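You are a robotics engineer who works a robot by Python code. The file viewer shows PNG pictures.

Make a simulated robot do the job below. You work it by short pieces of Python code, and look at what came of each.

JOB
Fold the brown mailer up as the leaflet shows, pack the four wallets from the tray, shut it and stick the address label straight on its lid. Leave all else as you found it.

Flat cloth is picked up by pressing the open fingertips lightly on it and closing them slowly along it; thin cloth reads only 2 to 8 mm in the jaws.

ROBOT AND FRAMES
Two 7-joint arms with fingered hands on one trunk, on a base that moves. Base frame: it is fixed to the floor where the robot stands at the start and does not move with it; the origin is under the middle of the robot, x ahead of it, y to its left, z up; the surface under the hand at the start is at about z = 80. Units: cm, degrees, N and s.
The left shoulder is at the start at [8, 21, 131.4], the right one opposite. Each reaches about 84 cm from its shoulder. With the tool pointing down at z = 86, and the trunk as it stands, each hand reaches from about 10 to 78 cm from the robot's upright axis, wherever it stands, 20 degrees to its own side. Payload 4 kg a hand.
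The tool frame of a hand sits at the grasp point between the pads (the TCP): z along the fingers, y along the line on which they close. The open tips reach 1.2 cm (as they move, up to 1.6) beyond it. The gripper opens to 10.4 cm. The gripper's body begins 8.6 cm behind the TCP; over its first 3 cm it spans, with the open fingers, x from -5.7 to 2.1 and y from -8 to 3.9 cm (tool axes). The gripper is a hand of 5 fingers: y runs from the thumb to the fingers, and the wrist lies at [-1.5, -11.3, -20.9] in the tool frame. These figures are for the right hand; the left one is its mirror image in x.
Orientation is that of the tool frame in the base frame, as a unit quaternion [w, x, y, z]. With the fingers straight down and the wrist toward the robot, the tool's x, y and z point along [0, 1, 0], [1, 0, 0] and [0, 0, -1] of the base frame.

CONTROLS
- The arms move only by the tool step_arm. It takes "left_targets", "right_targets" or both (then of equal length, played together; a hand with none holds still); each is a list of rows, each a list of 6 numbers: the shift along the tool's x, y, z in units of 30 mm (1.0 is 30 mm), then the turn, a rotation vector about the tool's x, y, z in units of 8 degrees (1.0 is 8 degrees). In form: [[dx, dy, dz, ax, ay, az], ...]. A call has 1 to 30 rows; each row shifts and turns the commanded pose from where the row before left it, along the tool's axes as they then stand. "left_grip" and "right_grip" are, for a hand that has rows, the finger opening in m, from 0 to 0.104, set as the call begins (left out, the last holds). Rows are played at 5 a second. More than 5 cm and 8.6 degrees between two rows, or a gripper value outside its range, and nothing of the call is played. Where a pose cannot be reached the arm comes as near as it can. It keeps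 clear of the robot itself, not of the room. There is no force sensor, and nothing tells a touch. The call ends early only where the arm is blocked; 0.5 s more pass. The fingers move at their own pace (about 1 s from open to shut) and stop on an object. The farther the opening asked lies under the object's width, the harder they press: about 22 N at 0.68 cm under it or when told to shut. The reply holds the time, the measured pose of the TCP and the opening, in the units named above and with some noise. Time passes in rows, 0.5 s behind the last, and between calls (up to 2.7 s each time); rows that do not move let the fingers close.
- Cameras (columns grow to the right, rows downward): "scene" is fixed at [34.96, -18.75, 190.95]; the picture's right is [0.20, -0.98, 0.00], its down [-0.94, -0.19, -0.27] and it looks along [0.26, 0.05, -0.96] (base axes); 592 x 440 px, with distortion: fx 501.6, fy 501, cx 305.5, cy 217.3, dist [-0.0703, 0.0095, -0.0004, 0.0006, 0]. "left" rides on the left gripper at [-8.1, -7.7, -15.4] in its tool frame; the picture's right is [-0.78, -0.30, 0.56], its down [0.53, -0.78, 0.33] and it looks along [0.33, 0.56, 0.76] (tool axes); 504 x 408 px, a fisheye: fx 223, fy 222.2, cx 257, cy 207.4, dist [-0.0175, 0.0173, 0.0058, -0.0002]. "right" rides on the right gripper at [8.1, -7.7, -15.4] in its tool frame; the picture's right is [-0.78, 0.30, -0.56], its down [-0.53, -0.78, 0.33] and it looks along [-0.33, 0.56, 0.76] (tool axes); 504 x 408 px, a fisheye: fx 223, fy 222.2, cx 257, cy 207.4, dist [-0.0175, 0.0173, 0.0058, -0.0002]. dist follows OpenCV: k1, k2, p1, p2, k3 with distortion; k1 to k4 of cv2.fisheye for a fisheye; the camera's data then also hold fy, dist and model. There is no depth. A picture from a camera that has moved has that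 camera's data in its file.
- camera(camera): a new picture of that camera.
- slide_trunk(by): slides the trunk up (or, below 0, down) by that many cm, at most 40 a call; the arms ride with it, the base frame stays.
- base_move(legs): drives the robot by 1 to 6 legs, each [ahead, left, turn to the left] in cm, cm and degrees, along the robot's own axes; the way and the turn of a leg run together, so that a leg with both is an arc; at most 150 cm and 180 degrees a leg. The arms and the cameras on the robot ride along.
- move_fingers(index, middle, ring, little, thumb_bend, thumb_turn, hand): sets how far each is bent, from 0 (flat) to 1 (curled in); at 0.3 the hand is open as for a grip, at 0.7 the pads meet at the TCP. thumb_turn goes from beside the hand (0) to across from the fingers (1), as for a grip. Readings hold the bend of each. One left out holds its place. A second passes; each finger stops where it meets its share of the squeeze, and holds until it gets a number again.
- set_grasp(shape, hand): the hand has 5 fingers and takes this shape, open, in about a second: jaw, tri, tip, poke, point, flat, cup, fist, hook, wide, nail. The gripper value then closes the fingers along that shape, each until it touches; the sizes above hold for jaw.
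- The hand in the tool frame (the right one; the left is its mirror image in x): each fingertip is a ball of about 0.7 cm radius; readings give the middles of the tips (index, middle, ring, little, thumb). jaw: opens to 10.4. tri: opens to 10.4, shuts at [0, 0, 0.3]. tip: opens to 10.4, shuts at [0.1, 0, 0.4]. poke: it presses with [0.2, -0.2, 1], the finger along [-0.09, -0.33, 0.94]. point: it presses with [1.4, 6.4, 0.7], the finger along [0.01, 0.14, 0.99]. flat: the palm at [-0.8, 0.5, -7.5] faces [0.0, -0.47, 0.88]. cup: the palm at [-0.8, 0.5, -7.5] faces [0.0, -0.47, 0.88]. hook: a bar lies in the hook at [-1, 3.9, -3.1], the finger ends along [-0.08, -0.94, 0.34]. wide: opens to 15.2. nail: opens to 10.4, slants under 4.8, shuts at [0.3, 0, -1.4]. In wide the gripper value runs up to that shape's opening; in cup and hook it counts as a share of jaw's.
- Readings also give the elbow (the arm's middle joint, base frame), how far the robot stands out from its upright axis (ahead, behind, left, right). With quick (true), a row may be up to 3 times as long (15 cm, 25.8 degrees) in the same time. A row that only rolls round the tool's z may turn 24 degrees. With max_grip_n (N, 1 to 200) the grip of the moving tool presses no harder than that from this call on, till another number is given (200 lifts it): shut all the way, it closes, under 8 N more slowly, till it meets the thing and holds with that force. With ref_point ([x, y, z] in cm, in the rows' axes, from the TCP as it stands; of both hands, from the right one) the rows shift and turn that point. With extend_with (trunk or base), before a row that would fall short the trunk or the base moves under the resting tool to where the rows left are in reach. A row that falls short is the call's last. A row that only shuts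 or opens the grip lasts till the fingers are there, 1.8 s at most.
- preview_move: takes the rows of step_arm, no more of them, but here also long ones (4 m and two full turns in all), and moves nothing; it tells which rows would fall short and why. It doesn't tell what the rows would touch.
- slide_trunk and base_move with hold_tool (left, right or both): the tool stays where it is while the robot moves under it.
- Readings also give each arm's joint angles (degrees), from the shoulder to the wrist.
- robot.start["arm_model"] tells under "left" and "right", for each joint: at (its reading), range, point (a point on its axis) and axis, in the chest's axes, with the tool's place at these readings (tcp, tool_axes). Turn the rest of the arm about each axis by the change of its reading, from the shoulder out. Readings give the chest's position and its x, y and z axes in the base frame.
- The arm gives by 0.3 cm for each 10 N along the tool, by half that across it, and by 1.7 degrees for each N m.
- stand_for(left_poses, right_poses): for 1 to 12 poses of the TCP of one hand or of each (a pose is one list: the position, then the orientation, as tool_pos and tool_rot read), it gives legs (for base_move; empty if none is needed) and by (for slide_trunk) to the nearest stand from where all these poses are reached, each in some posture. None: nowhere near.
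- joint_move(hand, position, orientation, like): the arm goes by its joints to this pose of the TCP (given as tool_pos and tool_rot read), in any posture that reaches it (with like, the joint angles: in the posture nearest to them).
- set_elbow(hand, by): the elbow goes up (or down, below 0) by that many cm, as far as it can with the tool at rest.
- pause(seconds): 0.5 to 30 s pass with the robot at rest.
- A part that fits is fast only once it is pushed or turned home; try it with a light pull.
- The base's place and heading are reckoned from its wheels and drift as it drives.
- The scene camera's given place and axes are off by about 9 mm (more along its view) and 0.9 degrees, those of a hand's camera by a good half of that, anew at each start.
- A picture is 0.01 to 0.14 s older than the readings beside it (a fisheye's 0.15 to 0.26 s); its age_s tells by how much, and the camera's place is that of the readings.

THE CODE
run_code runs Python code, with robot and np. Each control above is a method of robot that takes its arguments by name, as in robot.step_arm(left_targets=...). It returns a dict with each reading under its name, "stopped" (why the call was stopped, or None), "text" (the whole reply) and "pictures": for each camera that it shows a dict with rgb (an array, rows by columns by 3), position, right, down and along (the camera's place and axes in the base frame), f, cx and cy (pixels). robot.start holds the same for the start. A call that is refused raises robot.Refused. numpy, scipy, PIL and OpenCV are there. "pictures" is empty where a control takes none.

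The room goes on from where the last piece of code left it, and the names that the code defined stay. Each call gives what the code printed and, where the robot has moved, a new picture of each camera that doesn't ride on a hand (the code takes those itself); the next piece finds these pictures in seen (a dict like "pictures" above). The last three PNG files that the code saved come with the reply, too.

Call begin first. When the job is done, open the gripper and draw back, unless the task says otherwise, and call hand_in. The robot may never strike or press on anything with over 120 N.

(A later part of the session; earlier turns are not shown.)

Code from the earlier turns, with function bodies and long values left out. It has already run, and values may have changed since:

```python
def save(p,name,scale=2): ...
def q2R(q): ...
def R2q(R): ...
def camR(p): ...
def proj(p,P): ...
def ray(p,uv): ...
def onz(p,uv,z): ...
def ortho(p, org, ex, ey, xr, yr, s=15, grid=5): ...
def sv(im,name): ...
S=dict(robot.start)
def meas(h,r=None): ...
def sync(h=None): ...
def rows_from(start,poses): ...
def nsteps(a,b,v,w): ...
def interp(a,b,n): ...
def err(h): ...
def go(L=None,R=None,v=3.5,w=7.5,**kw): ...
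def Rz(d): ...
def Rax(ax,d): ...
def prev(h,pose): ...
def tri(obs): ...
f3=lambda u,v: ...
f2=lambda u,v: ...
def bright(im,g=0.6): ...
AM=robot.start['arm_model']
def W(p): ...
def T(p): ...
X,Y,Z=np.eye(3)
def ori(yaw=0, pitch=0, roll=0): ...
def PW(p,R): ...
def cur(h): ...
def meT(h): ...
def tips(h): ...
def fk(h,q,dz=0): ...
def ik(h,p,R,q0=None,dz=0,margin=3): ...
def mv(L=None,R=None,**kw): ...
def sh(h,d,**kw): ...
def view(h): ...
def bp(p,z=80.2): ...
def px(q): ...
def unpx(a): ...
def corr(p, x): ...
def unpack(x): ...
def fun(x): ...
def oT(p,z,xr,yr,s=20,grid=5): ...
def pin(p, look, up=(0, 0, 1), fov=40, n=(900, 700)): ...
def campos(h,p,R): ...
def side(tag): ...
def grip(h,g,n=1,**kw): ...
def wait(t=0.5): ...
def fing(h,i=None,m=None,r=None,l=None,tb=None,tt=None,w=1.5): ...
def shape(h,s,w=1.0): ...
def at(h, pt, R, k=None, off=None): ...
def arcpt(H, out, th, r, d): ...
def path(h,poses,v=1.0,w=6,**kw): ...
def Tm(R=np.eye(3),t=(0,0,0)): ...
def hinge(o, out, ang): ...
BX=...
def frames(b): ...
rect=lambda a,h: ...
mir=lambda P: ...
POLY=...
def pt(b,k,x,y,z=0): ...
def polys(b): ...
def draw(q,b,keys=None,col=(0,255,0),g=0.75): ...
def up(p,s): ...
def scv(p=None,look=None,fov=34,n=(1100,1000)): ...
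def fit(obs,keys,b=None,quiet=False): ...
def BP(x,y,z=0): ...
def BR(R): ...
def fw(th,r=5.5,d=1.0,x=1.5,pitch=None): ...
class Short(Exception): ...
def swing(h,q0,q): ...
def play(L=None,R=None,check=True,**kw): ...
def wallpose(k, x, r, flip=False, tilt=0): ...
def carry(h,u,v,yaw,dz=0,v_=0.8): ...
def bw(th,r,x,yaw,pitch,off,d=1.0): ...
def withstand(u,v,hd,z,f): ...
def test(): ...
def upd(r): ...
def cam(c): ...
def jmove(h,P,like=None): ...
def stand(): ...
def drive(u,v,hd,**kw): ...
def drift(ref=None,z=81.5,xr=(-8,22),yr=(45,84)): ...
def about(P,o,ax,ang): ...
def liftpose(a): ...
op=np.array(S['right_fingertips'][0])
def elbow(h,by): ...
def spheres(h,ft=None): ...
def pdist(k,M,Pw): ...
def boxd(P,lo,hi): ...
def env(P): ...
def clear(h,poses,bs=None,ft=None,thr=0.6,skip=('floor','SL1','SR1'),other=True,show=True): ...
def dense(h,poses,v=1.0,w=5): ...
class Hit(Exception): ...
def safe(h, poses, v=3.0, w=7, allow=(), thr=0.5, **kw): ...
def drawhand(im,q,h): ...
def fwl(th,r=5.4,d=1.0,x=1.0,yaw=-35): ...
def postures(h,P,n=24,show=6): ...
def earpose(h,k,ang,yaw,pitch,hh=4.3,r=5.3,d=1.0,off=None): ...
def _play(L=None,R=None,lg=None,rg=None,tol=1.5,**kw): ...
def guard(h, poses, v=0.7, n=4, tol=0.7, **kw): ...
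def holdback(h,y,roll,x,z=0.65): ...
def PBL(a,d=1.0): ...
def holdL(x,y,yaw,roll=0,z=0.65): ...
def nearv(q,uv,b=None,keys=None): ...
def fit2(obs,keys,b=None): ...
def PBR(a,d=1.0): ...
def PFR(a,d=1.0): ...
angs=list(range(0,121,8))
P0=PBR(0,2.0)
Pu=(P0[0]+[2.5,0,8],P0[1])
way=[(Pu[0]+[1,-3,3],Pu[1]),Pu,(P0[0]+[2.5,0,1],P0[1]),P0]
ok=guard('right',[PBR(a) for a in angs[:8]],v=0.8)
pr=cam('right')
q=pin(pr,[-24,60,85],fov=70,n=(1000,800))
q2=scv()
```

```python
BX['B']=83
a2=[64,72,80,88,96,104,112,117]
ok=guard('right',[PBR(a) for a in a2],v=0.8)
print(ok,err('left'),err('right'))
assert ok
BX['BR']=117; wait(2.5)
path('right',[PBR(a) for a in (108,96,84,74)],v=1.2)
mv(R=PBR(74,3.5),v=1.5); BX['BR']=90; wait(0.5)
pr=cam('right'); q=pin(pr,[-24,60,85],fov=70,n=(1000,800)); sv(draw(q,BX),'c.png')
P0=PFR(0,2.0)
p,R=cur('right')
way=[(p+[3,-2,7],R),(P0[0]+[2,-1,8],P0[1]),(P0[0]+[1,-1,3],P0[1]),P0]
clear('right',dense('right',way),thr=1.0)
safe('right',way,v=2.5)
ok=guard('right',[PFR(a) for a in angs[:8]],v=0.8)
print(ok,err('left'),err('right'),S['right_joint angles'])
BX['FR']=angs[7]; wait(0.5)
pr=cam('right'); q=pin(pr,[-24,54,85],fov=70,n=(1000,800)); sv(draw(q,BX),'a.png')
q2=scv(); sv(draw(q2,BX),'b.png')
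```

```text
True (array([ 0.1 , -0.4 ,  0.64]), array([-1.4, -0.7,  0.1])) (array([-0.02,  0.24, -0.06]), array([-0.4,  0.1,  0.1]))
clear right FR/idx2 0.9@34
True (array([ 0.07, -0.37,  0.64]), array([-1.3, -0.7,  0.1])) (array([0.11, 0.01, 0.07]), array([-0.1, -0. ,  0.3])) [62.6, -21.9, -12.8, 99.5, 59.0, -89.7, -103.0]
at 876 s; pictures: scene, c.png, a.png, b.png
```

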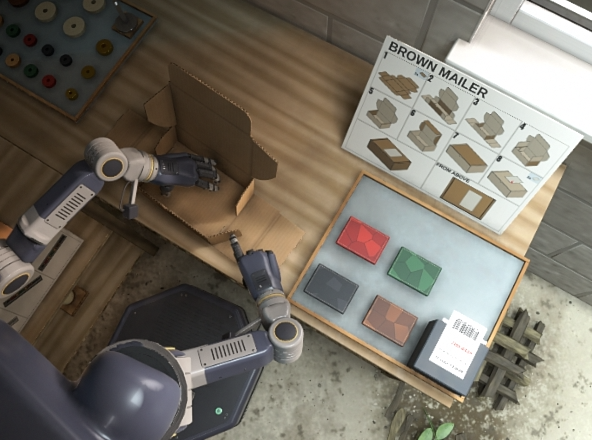

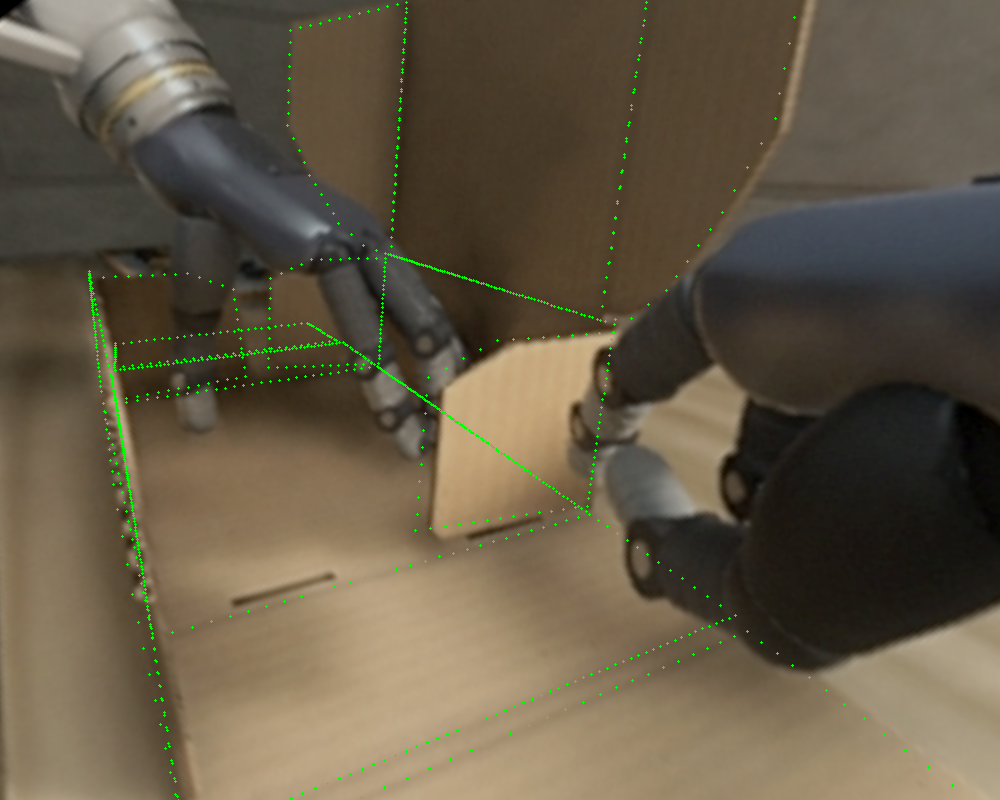

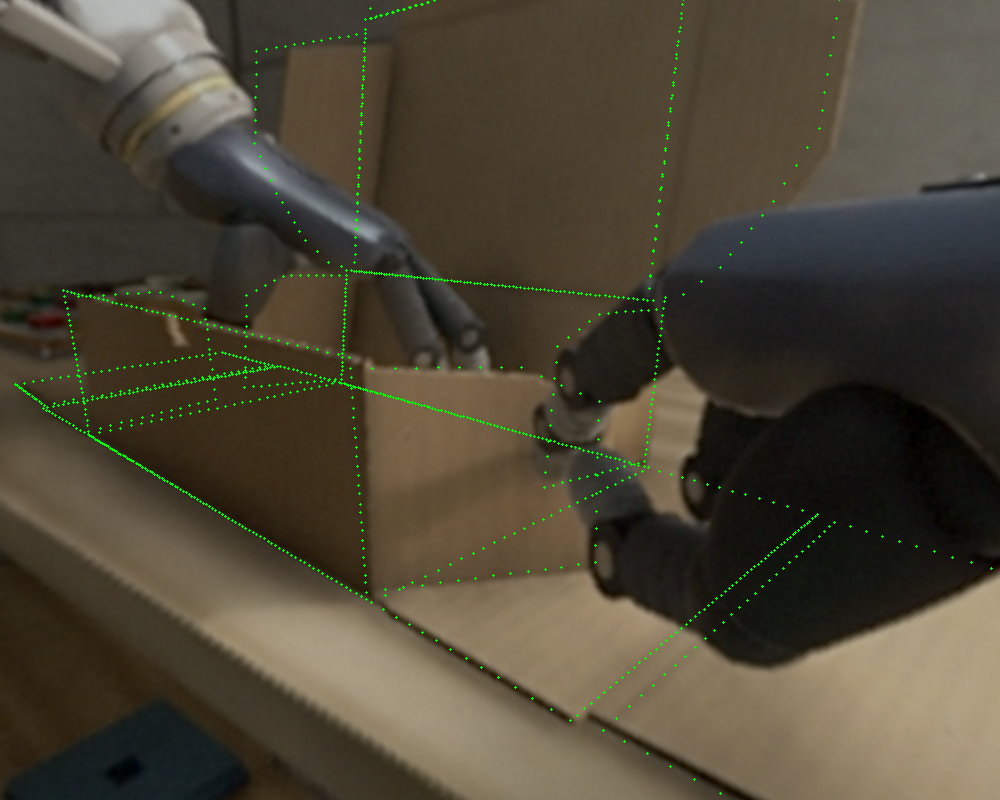

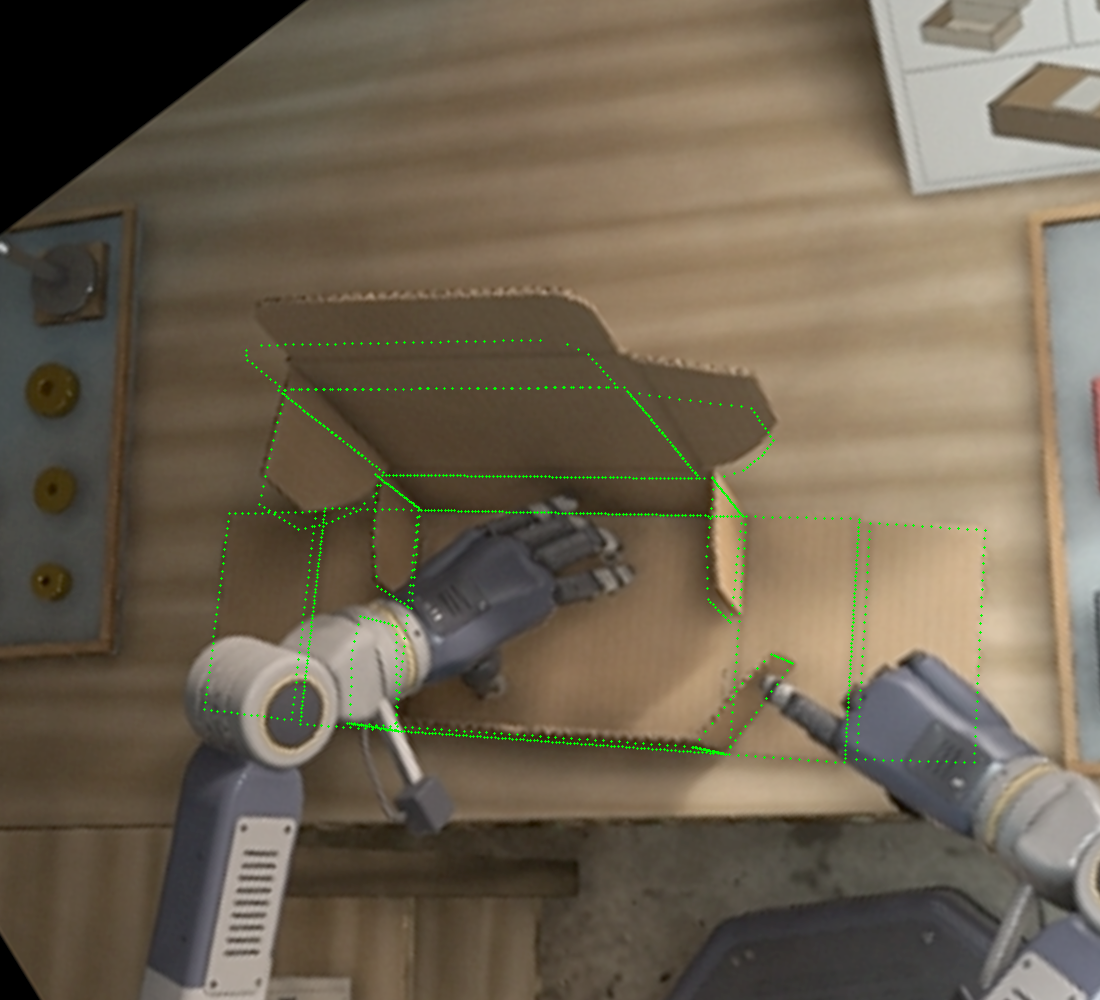

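```python
print(S['left_bend']); fing('left',l=0.3,w=0)
a2=[64,72,80,88,96,104,112,119]
ok=guard('right',[PFR(a) for a in a2],v=0.8)
print(ok,err('left'),err('right'))
assert ok
BX['FR']=119; wait(2.5)
pr=cam('right'); q=pin(pr,[-24,54,85],fov=70,n=(1000,800)); sv(draw(q,BX),'c.png')
path('right',[PFR(a) for a in (108,96,84,74)],v=1.2)
mv(R=PFR(74,3.5),v=1.5); BX['FR']=90; BX['B']=85
p,R=cur('right')
safe('right',[(p+[4,0,9],R)],v=2.5); wait(0.5)
pr=cam('right'); q=pin(pr,[-24,56,85],fov=70,n=(1000,800)); sv(draw(q,BX),'a.png')
q2=scv(); sv(draw(q2,BX),'b.png'); print(S['left_bend'])
```

```text
[0.31, 0.29, 0.3, 0.19, 0.38, 0.97]
True (array([ 0.12, -0.4 ,  0.64]), array([-1.4, -0.7,  0.3])) (array([0.09, 0.13, 0.  ]), array([-0.2,  0.1,  0. ]))
[0.31, 0.29, 0.3, 0.29, 0.38, 0.97]
at 888 s; pictures: scene, c.png, a.png, b.png
```

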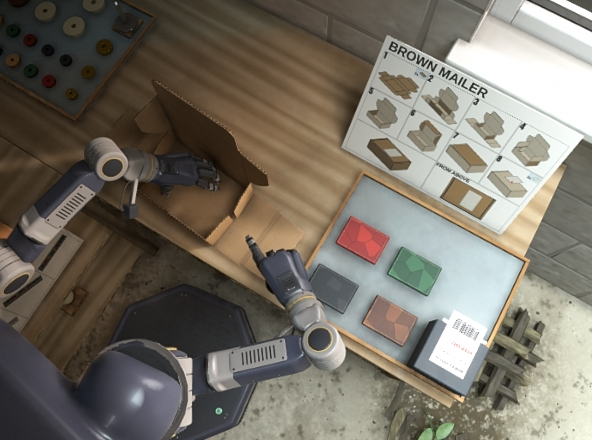

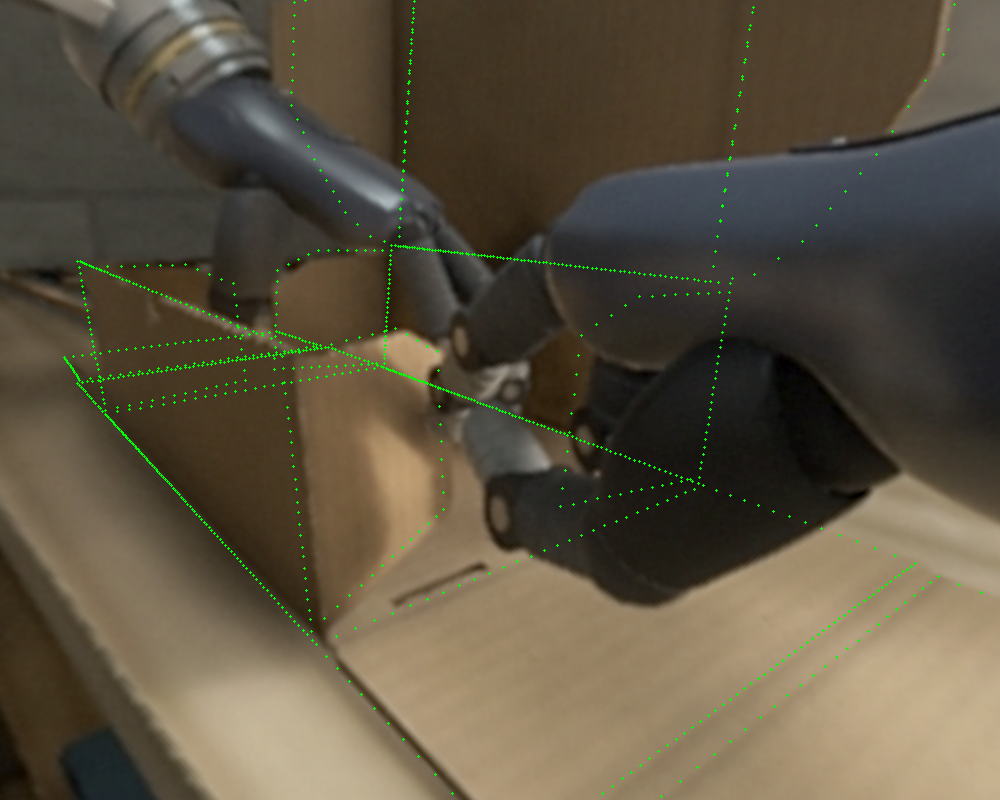

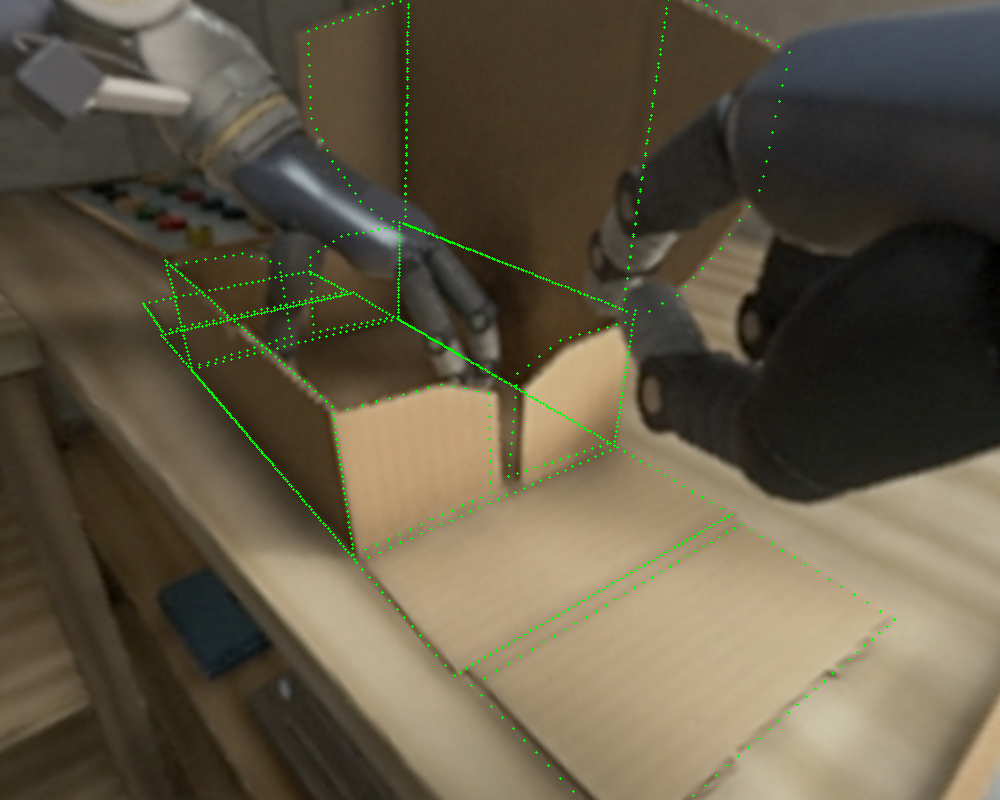

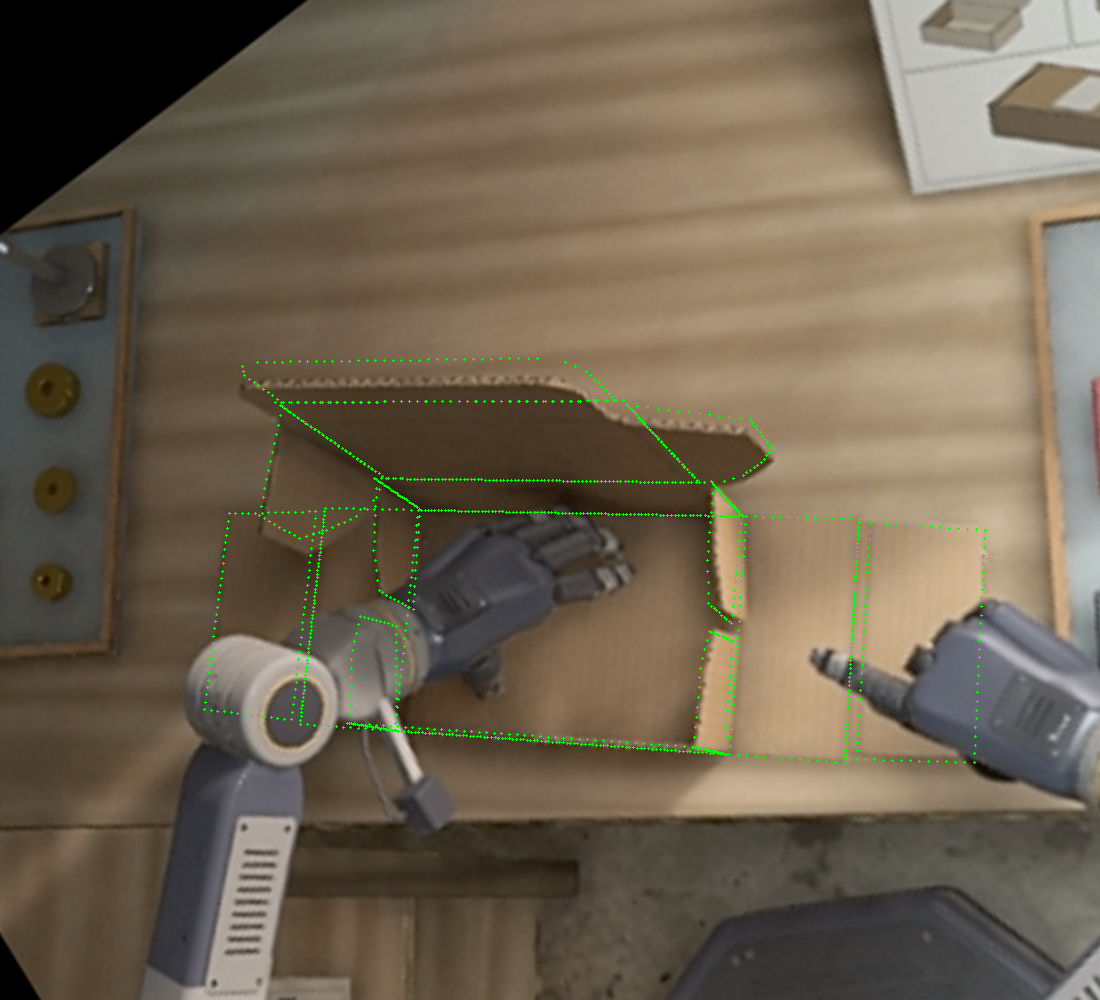

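```python
BX.update(B=88,BR=86,FR=88,F=90)
p,R=cur('left')
path('left',[(p+[0,0,1.2],R),(p+BR(np.array([0,-1.3,2.0])),R)],v=0.7)
BX['B']=91
def fpinch(h,x,r,dz=0,tilt=0):
    return (BP(x,-7.85,r+dz),BR(Rax(X,tilt)@ori(-7 if h=='left' else 7,0)))
A=fpinch('left',-2,4.6,7,5)
safe('left',[(p+BR(np.array([0,-2.0,11.5])),R),(A[0]+[0,0,1],A[1])],v=2.5,thr=0.2)
grip('left',0.04); wait(1.5)
print(S['left_joint angles'],AM['left']['range'])
q2=scv(); sv(draw(q2,BX),'b.png')
pr=cam('right'); q=pin(pr,[-30,56,85],fov=70,n=(1000,800)); sv(draw(q,BX),'a.png')
pl=cam('left'); q3=pin(pl,[-33,54,85],fov=80,n=(1000,800)); sv(draw(q3,BX),'c.png')
```

```text
[28.4, -15.7, -52.6, 126.4, -12.3, -74.0, -2.8] [[-107.0, 107.0], [-66.0, 124.0], [-147.0, 147.0], [2.0, 147.0], [-164.0, 164.0], [-115.0, 115.0], [-172.0, 172.0]]
at 895 s; pictures: scene, b.png, a.png, c.png
```

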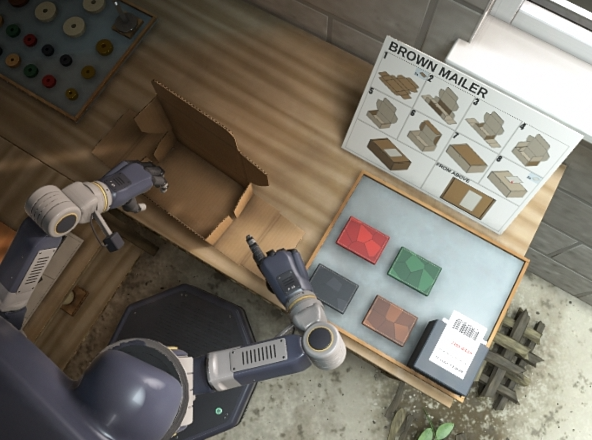

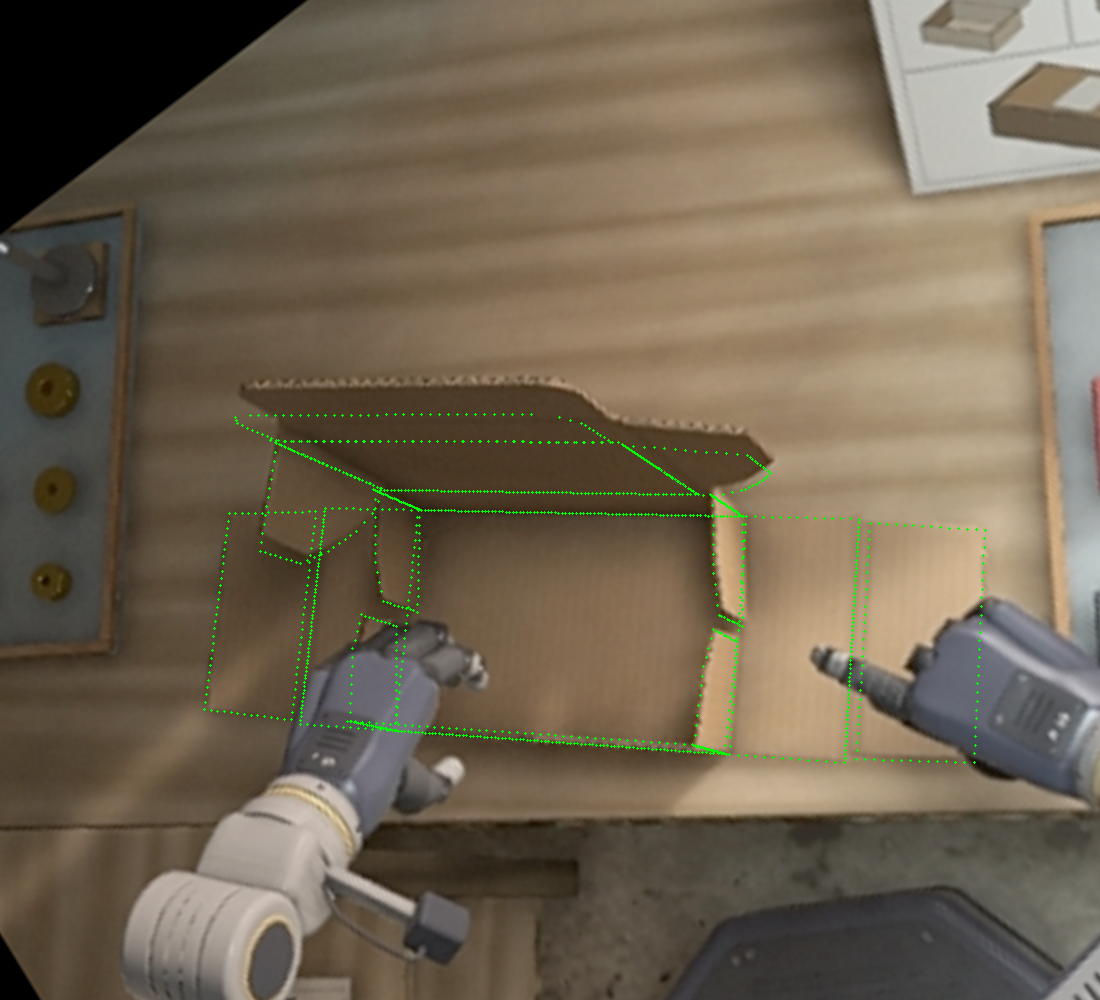

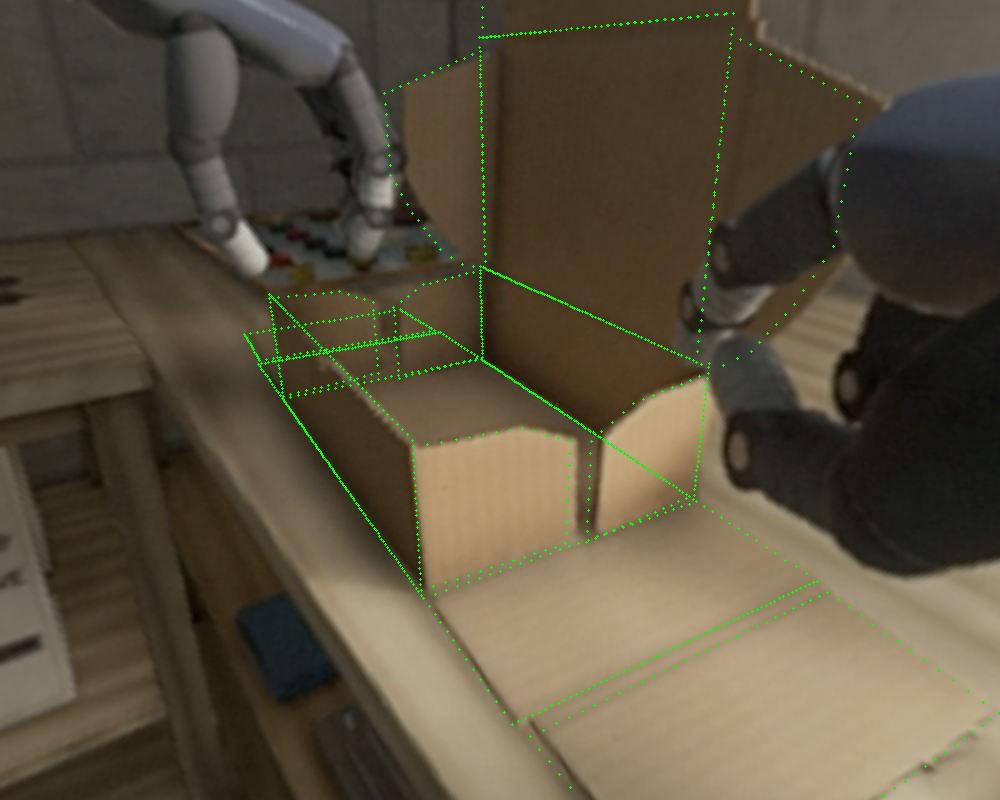

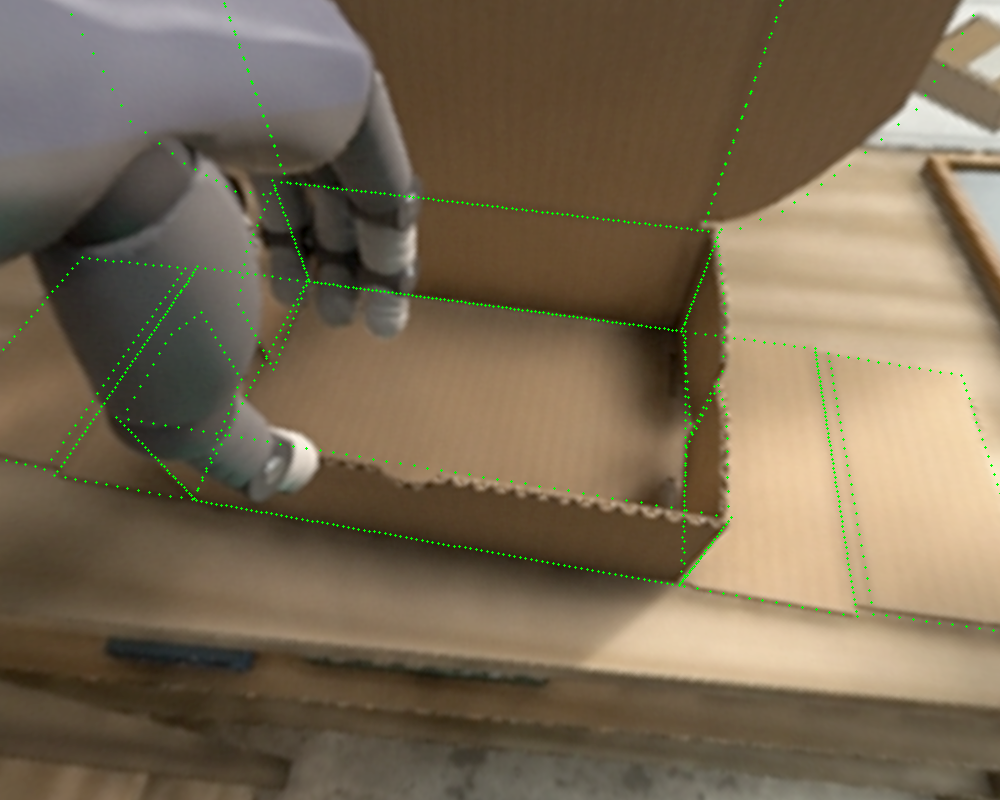

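```python
BX.update(B=87.3)
A=fpinch('left',-2.5,4.6,0,5)
safe('left',[fpinch('left',-2.5,4.6,6,5),A],v=1.5,thr=0.2)
grip('left',0.0); wait(2)
print(S['left_opening'] if 'left_opening' in S else [ (k,v) for k,v in S.items() if 'left' in k and 'open' in k],err('left'),S['left_fingertips'])
q2=scv(); sv(draw(q2,BX),'b.png')
pr=cam('right'); q=pin(pr,[-30,56,85],fov=70,n=(1000,800)); sv(draw(q,BX),'a.png')
def tilted(a,b=None):
    b=dict(BX if b is None else b); c=BP(0,7.7)+BR(np.array([0,-7.7*np.cos(np.radians(a)),7.7*np.sin(np.radians(a))]))
    b.update(u=c[0],v=c[1],z=c[2],tx=-a); return b
bt=tilted(20)
for yaw,pit in ((45,35),(45,45),(60,35),(60,45),(30,45),(60,25)):
    P=at('right',BP(24.3,-4.8,2.2),BR(ori(yaw,pit)),off=op)
    print(yaw,pit,end=' '); clear('right',P,bt,thr=1.2)
    q_,e_,_=ik('right',*P); print('   ',q_.round(0),round(e_,2))
```

```text
[] (array([-0.18, -0.28, -0.06]), array([-0.1,  0. , -0.3])) [[-0.38, 0.51, 0.34], [1.12, 0.33, 0.41], [2.71, -0.03, -0.05], [4.17, 0.07, -1.23], [-0.15, -0.7, 0.25]]
45 35 clear right SR2/idx1 -0.2@0; SR2/idx2 -0.8@0; table/mid2 0.8@0; table/ring2 1.0@0; tray/lit1 0.2@0; tray/lit2 -0.6@0; tray/mid1 -0.2@0; tray/mid2 -0.6@0; tray/ring1 -0.9@0; tray/ring2 -0.8@0
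    [  72.  -19.    1.   87.   68.  -97. -115.] 0.0
45 45 clear right SR2/idx1 -0.3@0; SR2/idx2 -0.5@0; table/lit1 1.1@0; table/lit2 0.1@0; table/mid1 0.4@0; table/mid2 -0.4@0; table/ring1 0.2@0; table/ring2 -0.4@0; table/thumb1 0.5@0; table/thumb2 0.1@0; tray/lit1 -0.9@0; tray/lit2 -0.8@0; tray/mid1 -0.4@0; tray/mid2 -0.6@0; tray/ring1 -0.9@0; tray/ring2 -0.8@0
    [  74.  -15.    2.   75.   74. -102. -123.] 0.0
60 35 clear right SR2/idx1 -0.2@0; SR2/idx2 -0.9@0; table/mid2 0.8@0; table/ring2 1.0@0; table/thumb1 0.7@0; table/thumb2 0.8@0; tray/lit1 0.2@0; tray/lit2 -0.6@0; tray/mid1 -0.7@0; tray/mid2 -0.8@0; tray/ring1 -0.9@0; tray/ring2 -0.8@0; tray/thumb2 0.6@0
    [  69.   -7.   -3.   79.   64. -105. -115.] 0.0
60 45 clear right SR2/idx1 -0.7@0; SR2/idx2 -0.9@0; table/lit1 1.1@0; table/lit2 0.1@0; table/mid1 0.4@0; table/mid2 -0.4@0; table/ring1 0.2@0; table/ring2 -0.4@0; table/thumb1 -0.7@0; table/thumb2 -0.6@0; tray/lit1 -0.9@0; tray/lit2 -0.8@0; tray/mid1 -0.9@0; tray/mid2 -0.8@0; tray/palm 0.1@0; tray/ring1 -0.9@0; tray/ring2 -0.8@0; tray/thumb2 0.6@0
    [  71.   -4.   -3.   67.   70. -108. -122.] 0.0
30 45 clear right SR2/idx1 0.3@0; SR2/idx2 -0.2@0; table/lit1 1.1@0; table/lit2 0.1@0; table/mid1 0.4@0; table/mid2 -0.4@0; table/ring1 0.2@0; table/ring2 -0.4@0; table/thumb2 0.5@0; tray/lit1 -0.1@0; tray/lit2 -0.0@0; tray/mid1 0.8@0; tray/mid2 0.9@0; tray/ring1 -0.5@0; tray/ring2 -0.4@0
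    [  80.  -26.    3.   81.   79.  -94. -126.] 0.0
60 25 clear right SR2/idx1 0.3@0; SR2/idx2 -0.9@0; SR2/thumb2 0.9@0; tray/lit2 0.9@0; tray/mid1 0.2@0; tray/mid2 0.0@0; tray/ring1 0.2@0; tray/ring2 0.3@0; tray/thumb2 1.1@0
    [  67.  -10.   -4.   90.   57. -102. -109.] 0.0
at 901 s; pictures: scene, b.png, a.png
```

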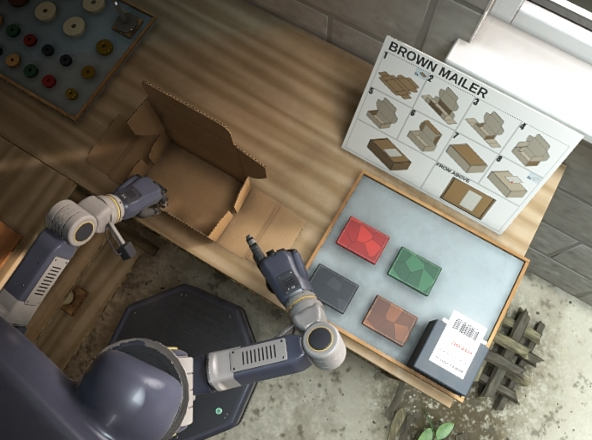

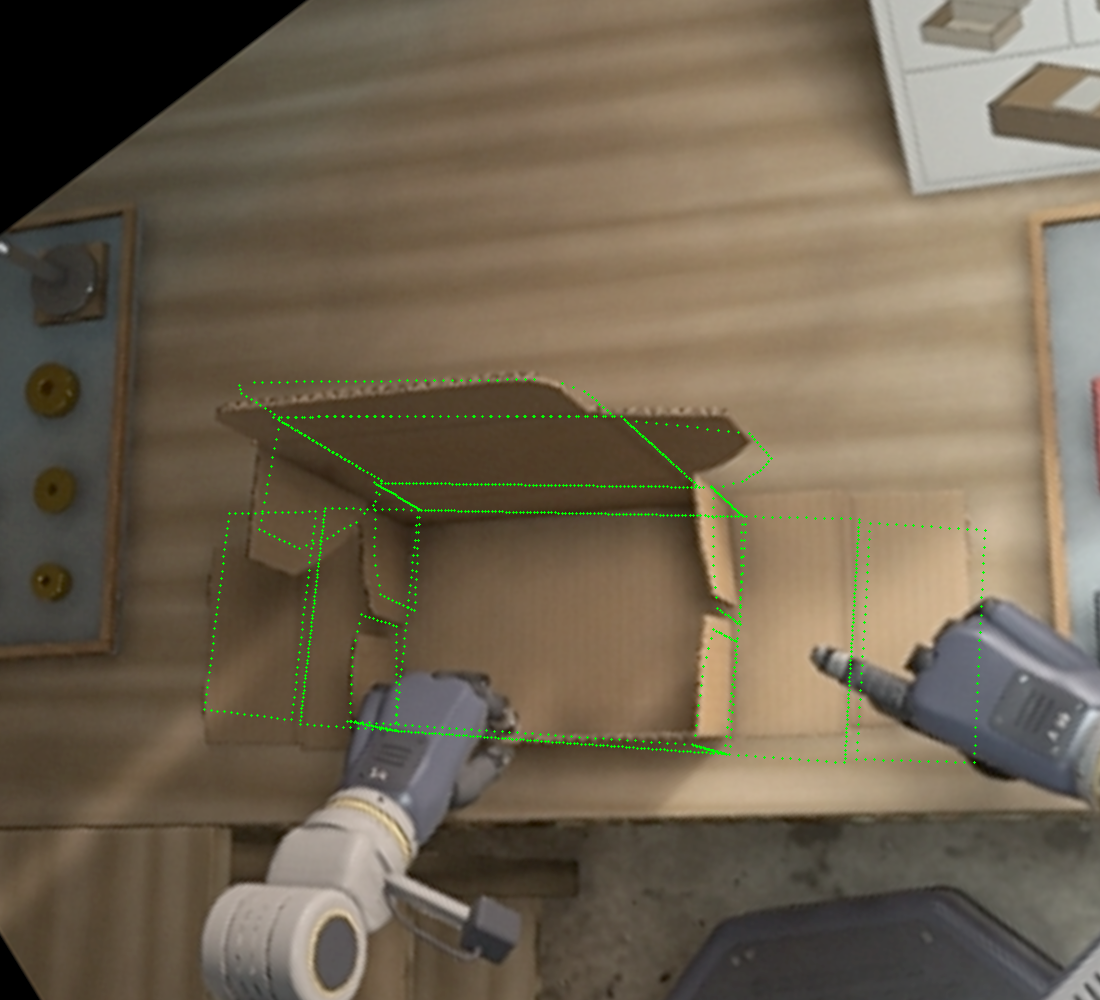

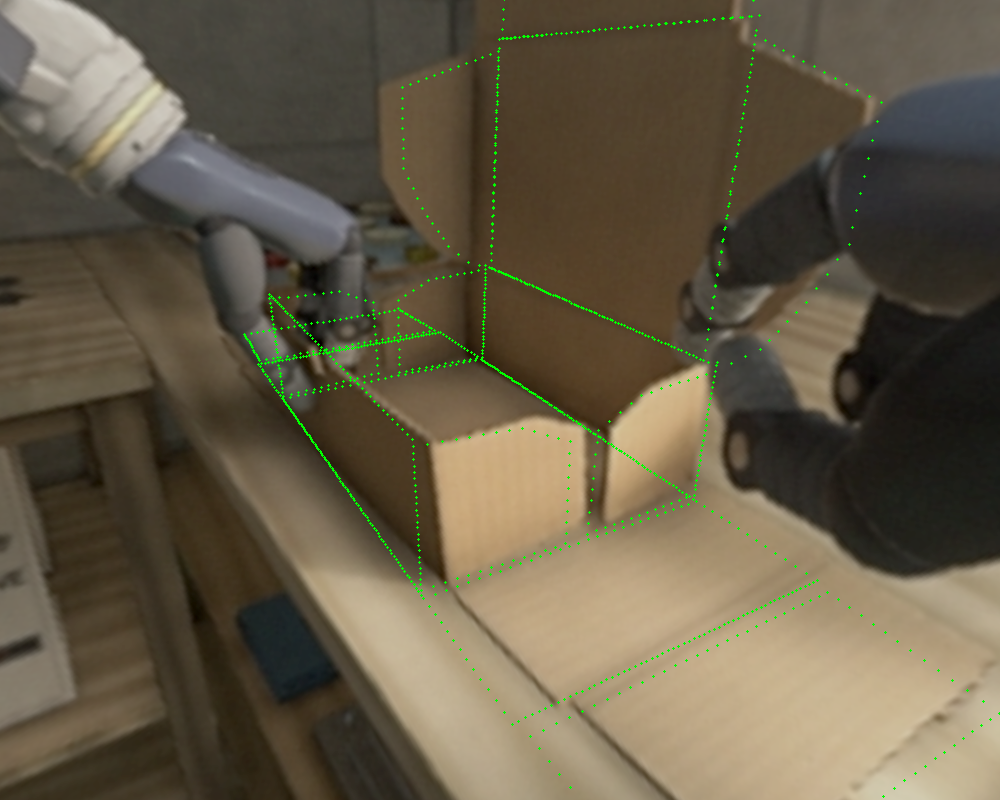

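```python
fit2([(q2,'SR2',(986,530),(965,491)),(q2,'SL2',(205,709),(205,741)),(q2,'SR',(846,763),(843,733)),(q,'SR',(519,722),(556,703)),(q,'F',(413,440),(435,443)),(q,'lid',(754,16),(741,22)),(q2,'lid',(280,418),(258,441))],['u','v','yaw','B','F'])
def env(P):
    n=np.array([0,-0.885,0.465]); Ql=P-np.array([-10.7,84,80]); 
    lf=np.linalg.norm(np.c_[np.maximum(0,np.maximum(-Ql[:,0],Ql[:,0]-42)),np.maximum(0,Ql@n),np.maximum(0,Ql@np.array([0,.465,.885])-30)],axis=1)
    return {'table':boxd(P,(-130,44.2,70),(38,108,79.85)),'tray':boxd(P,(-3.9,46.3,79),(39.3,81,82)),'leaflet':lf,'disp':boxd(P,(25,47,79),(38.5,60,88.5)),'trayL':boxd(P,(-115,56,79),(-70.8,92.5,82.5)),'spindle':boxd(P,(-77,84,79),(-73,89,106)),'side':boxd(P,(-120,-40,70),(-60.3,44.2,83))}
def swingbox(h,dyaw,d=(0,0,0),v=0.8):
    p,R=cur(h); Rr=Rz(dyaw); c=np.array([BX['u'],BX['v'],0.]); o=p*[1,1,0]
    mv(**{h[0].upper():(p+d,Rr@R)},v=v,w=1.5); c=o+Rr@(c-o)+d; BX.update(u=c[0],v=c[1],yaw=BX['yaw']+dyaw)
sh('left',[0,0,0.3])
swingbox('left',-14-BX['yaw'],np.array([-1.5,0,0]))
wait(1)
print(BX,err('left'),S['left_joint angles'])
q2=scv(); sv(draw(q2,BX),'b.png')
pr=cam('right'); q=pin(pr,[-30,54,85],fov=70,n=(1000,800)); sv(draw(q,BX),'a.png')
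```

```text
[('SR2', -7.15, 7.15), ('SL2', -7.15, 7.15), ('SR', 7.7, 7.4), ('SR', 7.7, 7.4), ('F', -11.62, 7.4), ('lid', 10.8, 14.95), ('lid', -10.8, 14.95)]
{'u': -35.75, 'v': 56.95, 'yaw': -0.61, 'B': 88.88, 'F': 87.33} [0.11 0.14 0.29 0.09 0.26 0.2  0.3 ]
{'u': np.float64(-35.53970746969267), 'v': np.float64(56.097169811128154), 'z': 80.05, 'yaw': -14.0, 'tx': 0, 'ty': 0, 'F': 87.33, 'B': 88.88, 'lid': 0, 'tuck': 0, 'FL': 83.5, 'FR': 88, 'BL': 94.78, 'BR': 86, 'SL': 0, 'SR': 0, 'SL1': 0, 'SR1': 0, 'SL2': 0, 'SR2': 0, 'DL': 73.68, 'DR': 0} (array([-0.08, -0.12, -0.06]), array([-0. ,  0.1, -0.1])) [22.8, -19.8, -30.3, 115.7, 10.9, -61.4, -32.5]
at 905 s; pictures: scene, b.png, a.png
```

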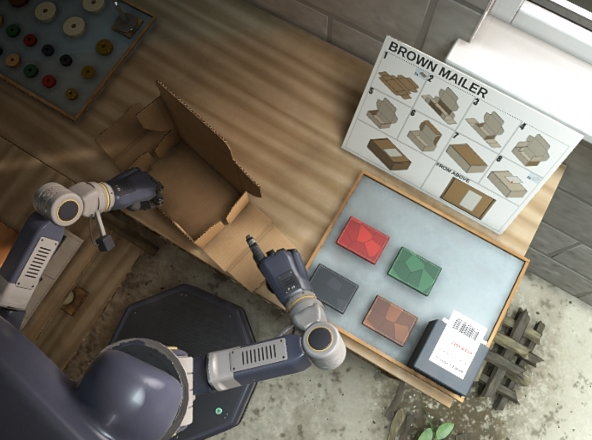

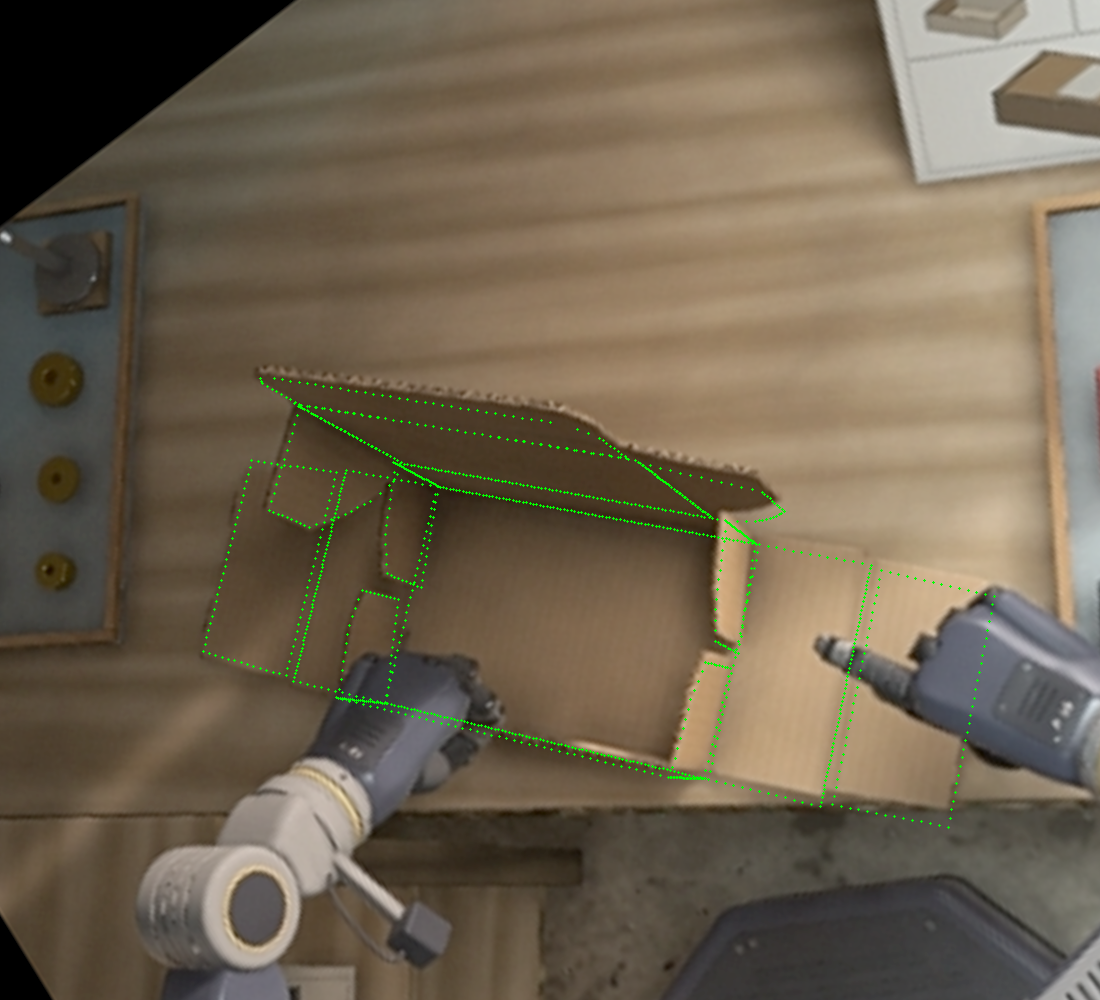

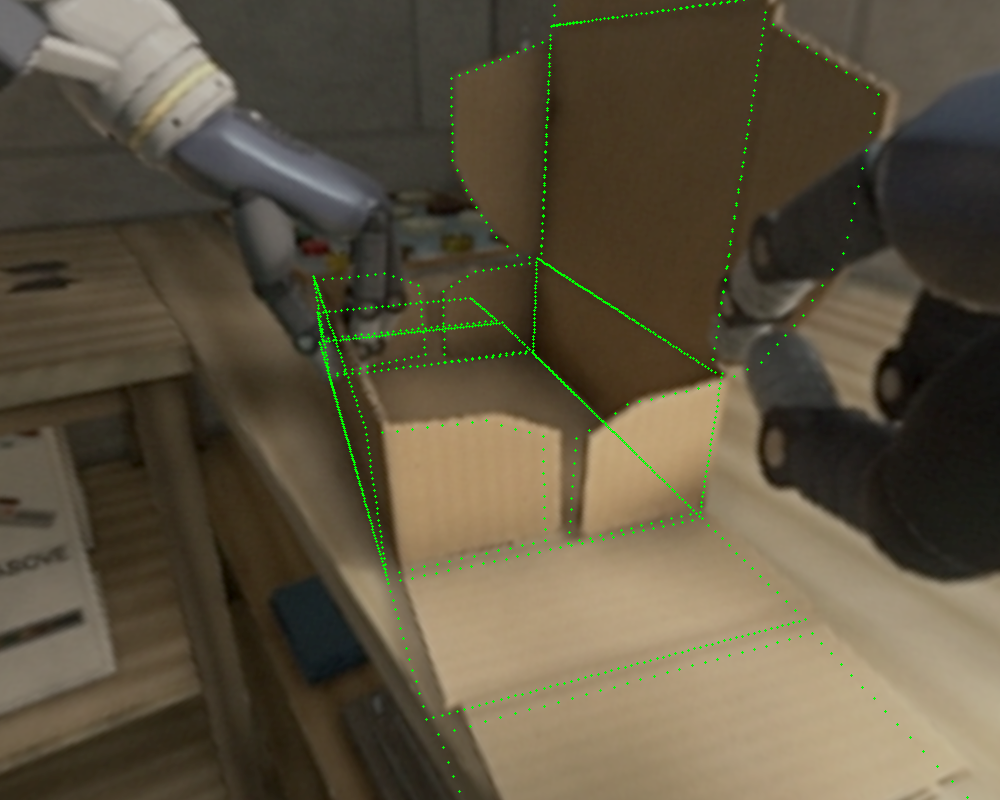

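```python
fit2([(q2,'SR2',(993,594),(994,583)),(q2,'SL2',(203,652),(203,657)),(q,'SR',(430,718),(447,708)),(q,'SR',(798,622),(808,606)),(q,'F',(381,432),(387,424)),(q,'lid',(768,0),(772,0)),(q2,'lid',(299,406),(297,404))],['u','v','yaw','B','F'])
bt=tilted(22)
for yaw,pit in ((45,35),(45,45),(60,35),(60,45),(30,45),(45,55),(70,45)):
    P=at('right',BP(24.5,-4.6,1.6),BR(ori(yaw,pit)),off=op)
    print(yaw,pit,end=' '); clear('right',P,bt,thr=1.2)
    q_,e_,_=ik('right',*P); print('   ',q_.round(0),round(e_,2))
```

```text
[('SR2', -7.15, 7.15), ('SL2', -7.15, 7.15), ('SR', 7.7, 7.4), ('SR', -7.7, 7.4), ('F', -11.62, 7.4), ('lid', 10.8, 14.95), ('lid', -10.8, 14.95)]
{'u': -35.56, 'v': 56.33, 'yaw': -12.83, 'B': 88.89, 'F': 90.31} [0.06 0.07 0.26 0.29 0.04 0.11 0.41]
45 35 clear right SR2/idx1 -0.6@0; SR2/idx2 -0.5@0; table/mid1 1.1@0; table/ring1 0.9@0; table/ring2 1.0@0
    [  74.  -28.    7.   90.   70.  -97. -121.] 0.0
45 45 clear right SR2/idx1 0.1@0; SR2/idx2 0.2@0; table/lit1 0.7@0; table/lit2 0.8@0; table/mid1 0.4@0; table/mid2 0.5@0; table/ring1 0.0@0; table/ring2 0.1@0
    [  76.  -23.    8.   78.   75. -103. -128.] 0.0
60 35 clear right SR2/idx1 -0.9@0; SR2/idx2 -0.8@0; table/lit2 1.0@0; table/mid1 0.8@0; table/mid2 0.6@0; table/ring1 0.7@0; table/ring2 0.5@0; tray/lit1 -0.1@0; tray/lit2 0.0@0; tray/ring1 1.0@0; tray/ring2 1.2@0
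    [  70.  -17.    4.   85.   64. -105. -120.] 0.0
60 45 clear right SR2/idx1 -0.1@0; SR2/idx2 -0.0@0; table/lit1 0.5@0; table/lit2 -0.5@0; table/mid1 -0.2@0; table/mid2 -0.4@0; table/ring1 -0.4@0; table/ring2 -0.8@0; table/thumb2 1.1@0; tray/lit1 -0.2@0; tray/lit2 -0.1@0; tray/ring1 0.9@0; tray/ring2 1.1@0
    [  73.  -12.    5.   72.   69. -109. -126.] 0.0
30 45 clear right SR2/idx1 0.5@0; SR2/idx2 0.6@0
    [  83.  -33.   10.   82.   81.  -96. -133.] 0.0
45 55 clear right SR2/idx1 0.8@0; SR2/idx2 0.9@0; table/lit1 -0.2@0; table/lit2 -0.1@0; table/mid1 -0.1@0; table/mid2 0.0@0; table/ring1 -0.4@0; table/ring2 -0.3@0; table/thumb2 0.9@0
    [  77.  -17.    8.   64.   79. -108. -135.] 0.0
70 45 clear right SR2/idx1 -0.2@0; SR2/idx2 -0.1@0; table/lit1 0.5@0; table/lit2 -0.5@0; table/mid1 -0.2@0; table/mid2 -0.8@0; table/ring1 -0.4@0; table/ring2 -0.8@0; table/thumb2 0.7@0; tray/lit1 -0.9@0; tray/lit2 -0.8@0; tray/palm 0.8@0; tray/ring1 -0.1@0; tray/ring2 -0.0@0
    [  61.   -6.    9.   67.   68. -112. -125.] 0.0
at 905 s; pictures: none, as the robot has not moved
```

```python
Rf=BR(ori(30,48))
Pin=at('right',BP(24.0,-4.6,1.6),Rf,off=op); Psb=at('right',BP(26.5,-10.5,2.0),Rf,off=op)
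way=[(Psb[0]+[2,-1,12],BR(ori(40,35))),(Psb[0]+[0,0,4],Rf),Psb]
clear('right',dense('right',way),thr=1.0)
safe('right',way,v=2.5)
print(S['right_joint angles'],err('right'))
BX0=dict(BX); L0=cur('left')
ax=BR(X); o=BP(0,7.7,-0.2)
path('left',[about(L0,o,ax,-a) for a in (6,12,18,23)],v=0.7,w=2); wait(0.7)
bt=tilted(23)
print(err('left'),S['left_joint angles'])
q2=scv(); sv(draw(q2,bt),'b.png')
pr=cam('right'); q=pin(pr,[-20,48,84],fov=80,n=(1000,800)); sv(draw(q,bt),'a.png')
pl=cam('left'); q3=pin(pl,[-18,46,84],fov=70,n=(1000,800)); sv(draw(q3,bt),'c.png')
```

```text
clear right ok
[62.9, -34.6, 25.7, 76.4, 93.0, -99.9, -136.1] (array([0.06, 0.01, 0.03]), array([0.1, 0.1, 0.3]))
(array([-0.06, -0.29, -0.  ]), array([-0.4, -0.3,  0.3])) [14.9, 18.7, -39.5, 105.7, 18.6, -99.7, 0.5]
at 912 s; pictures: scene, b.png, a.png, c.png
```

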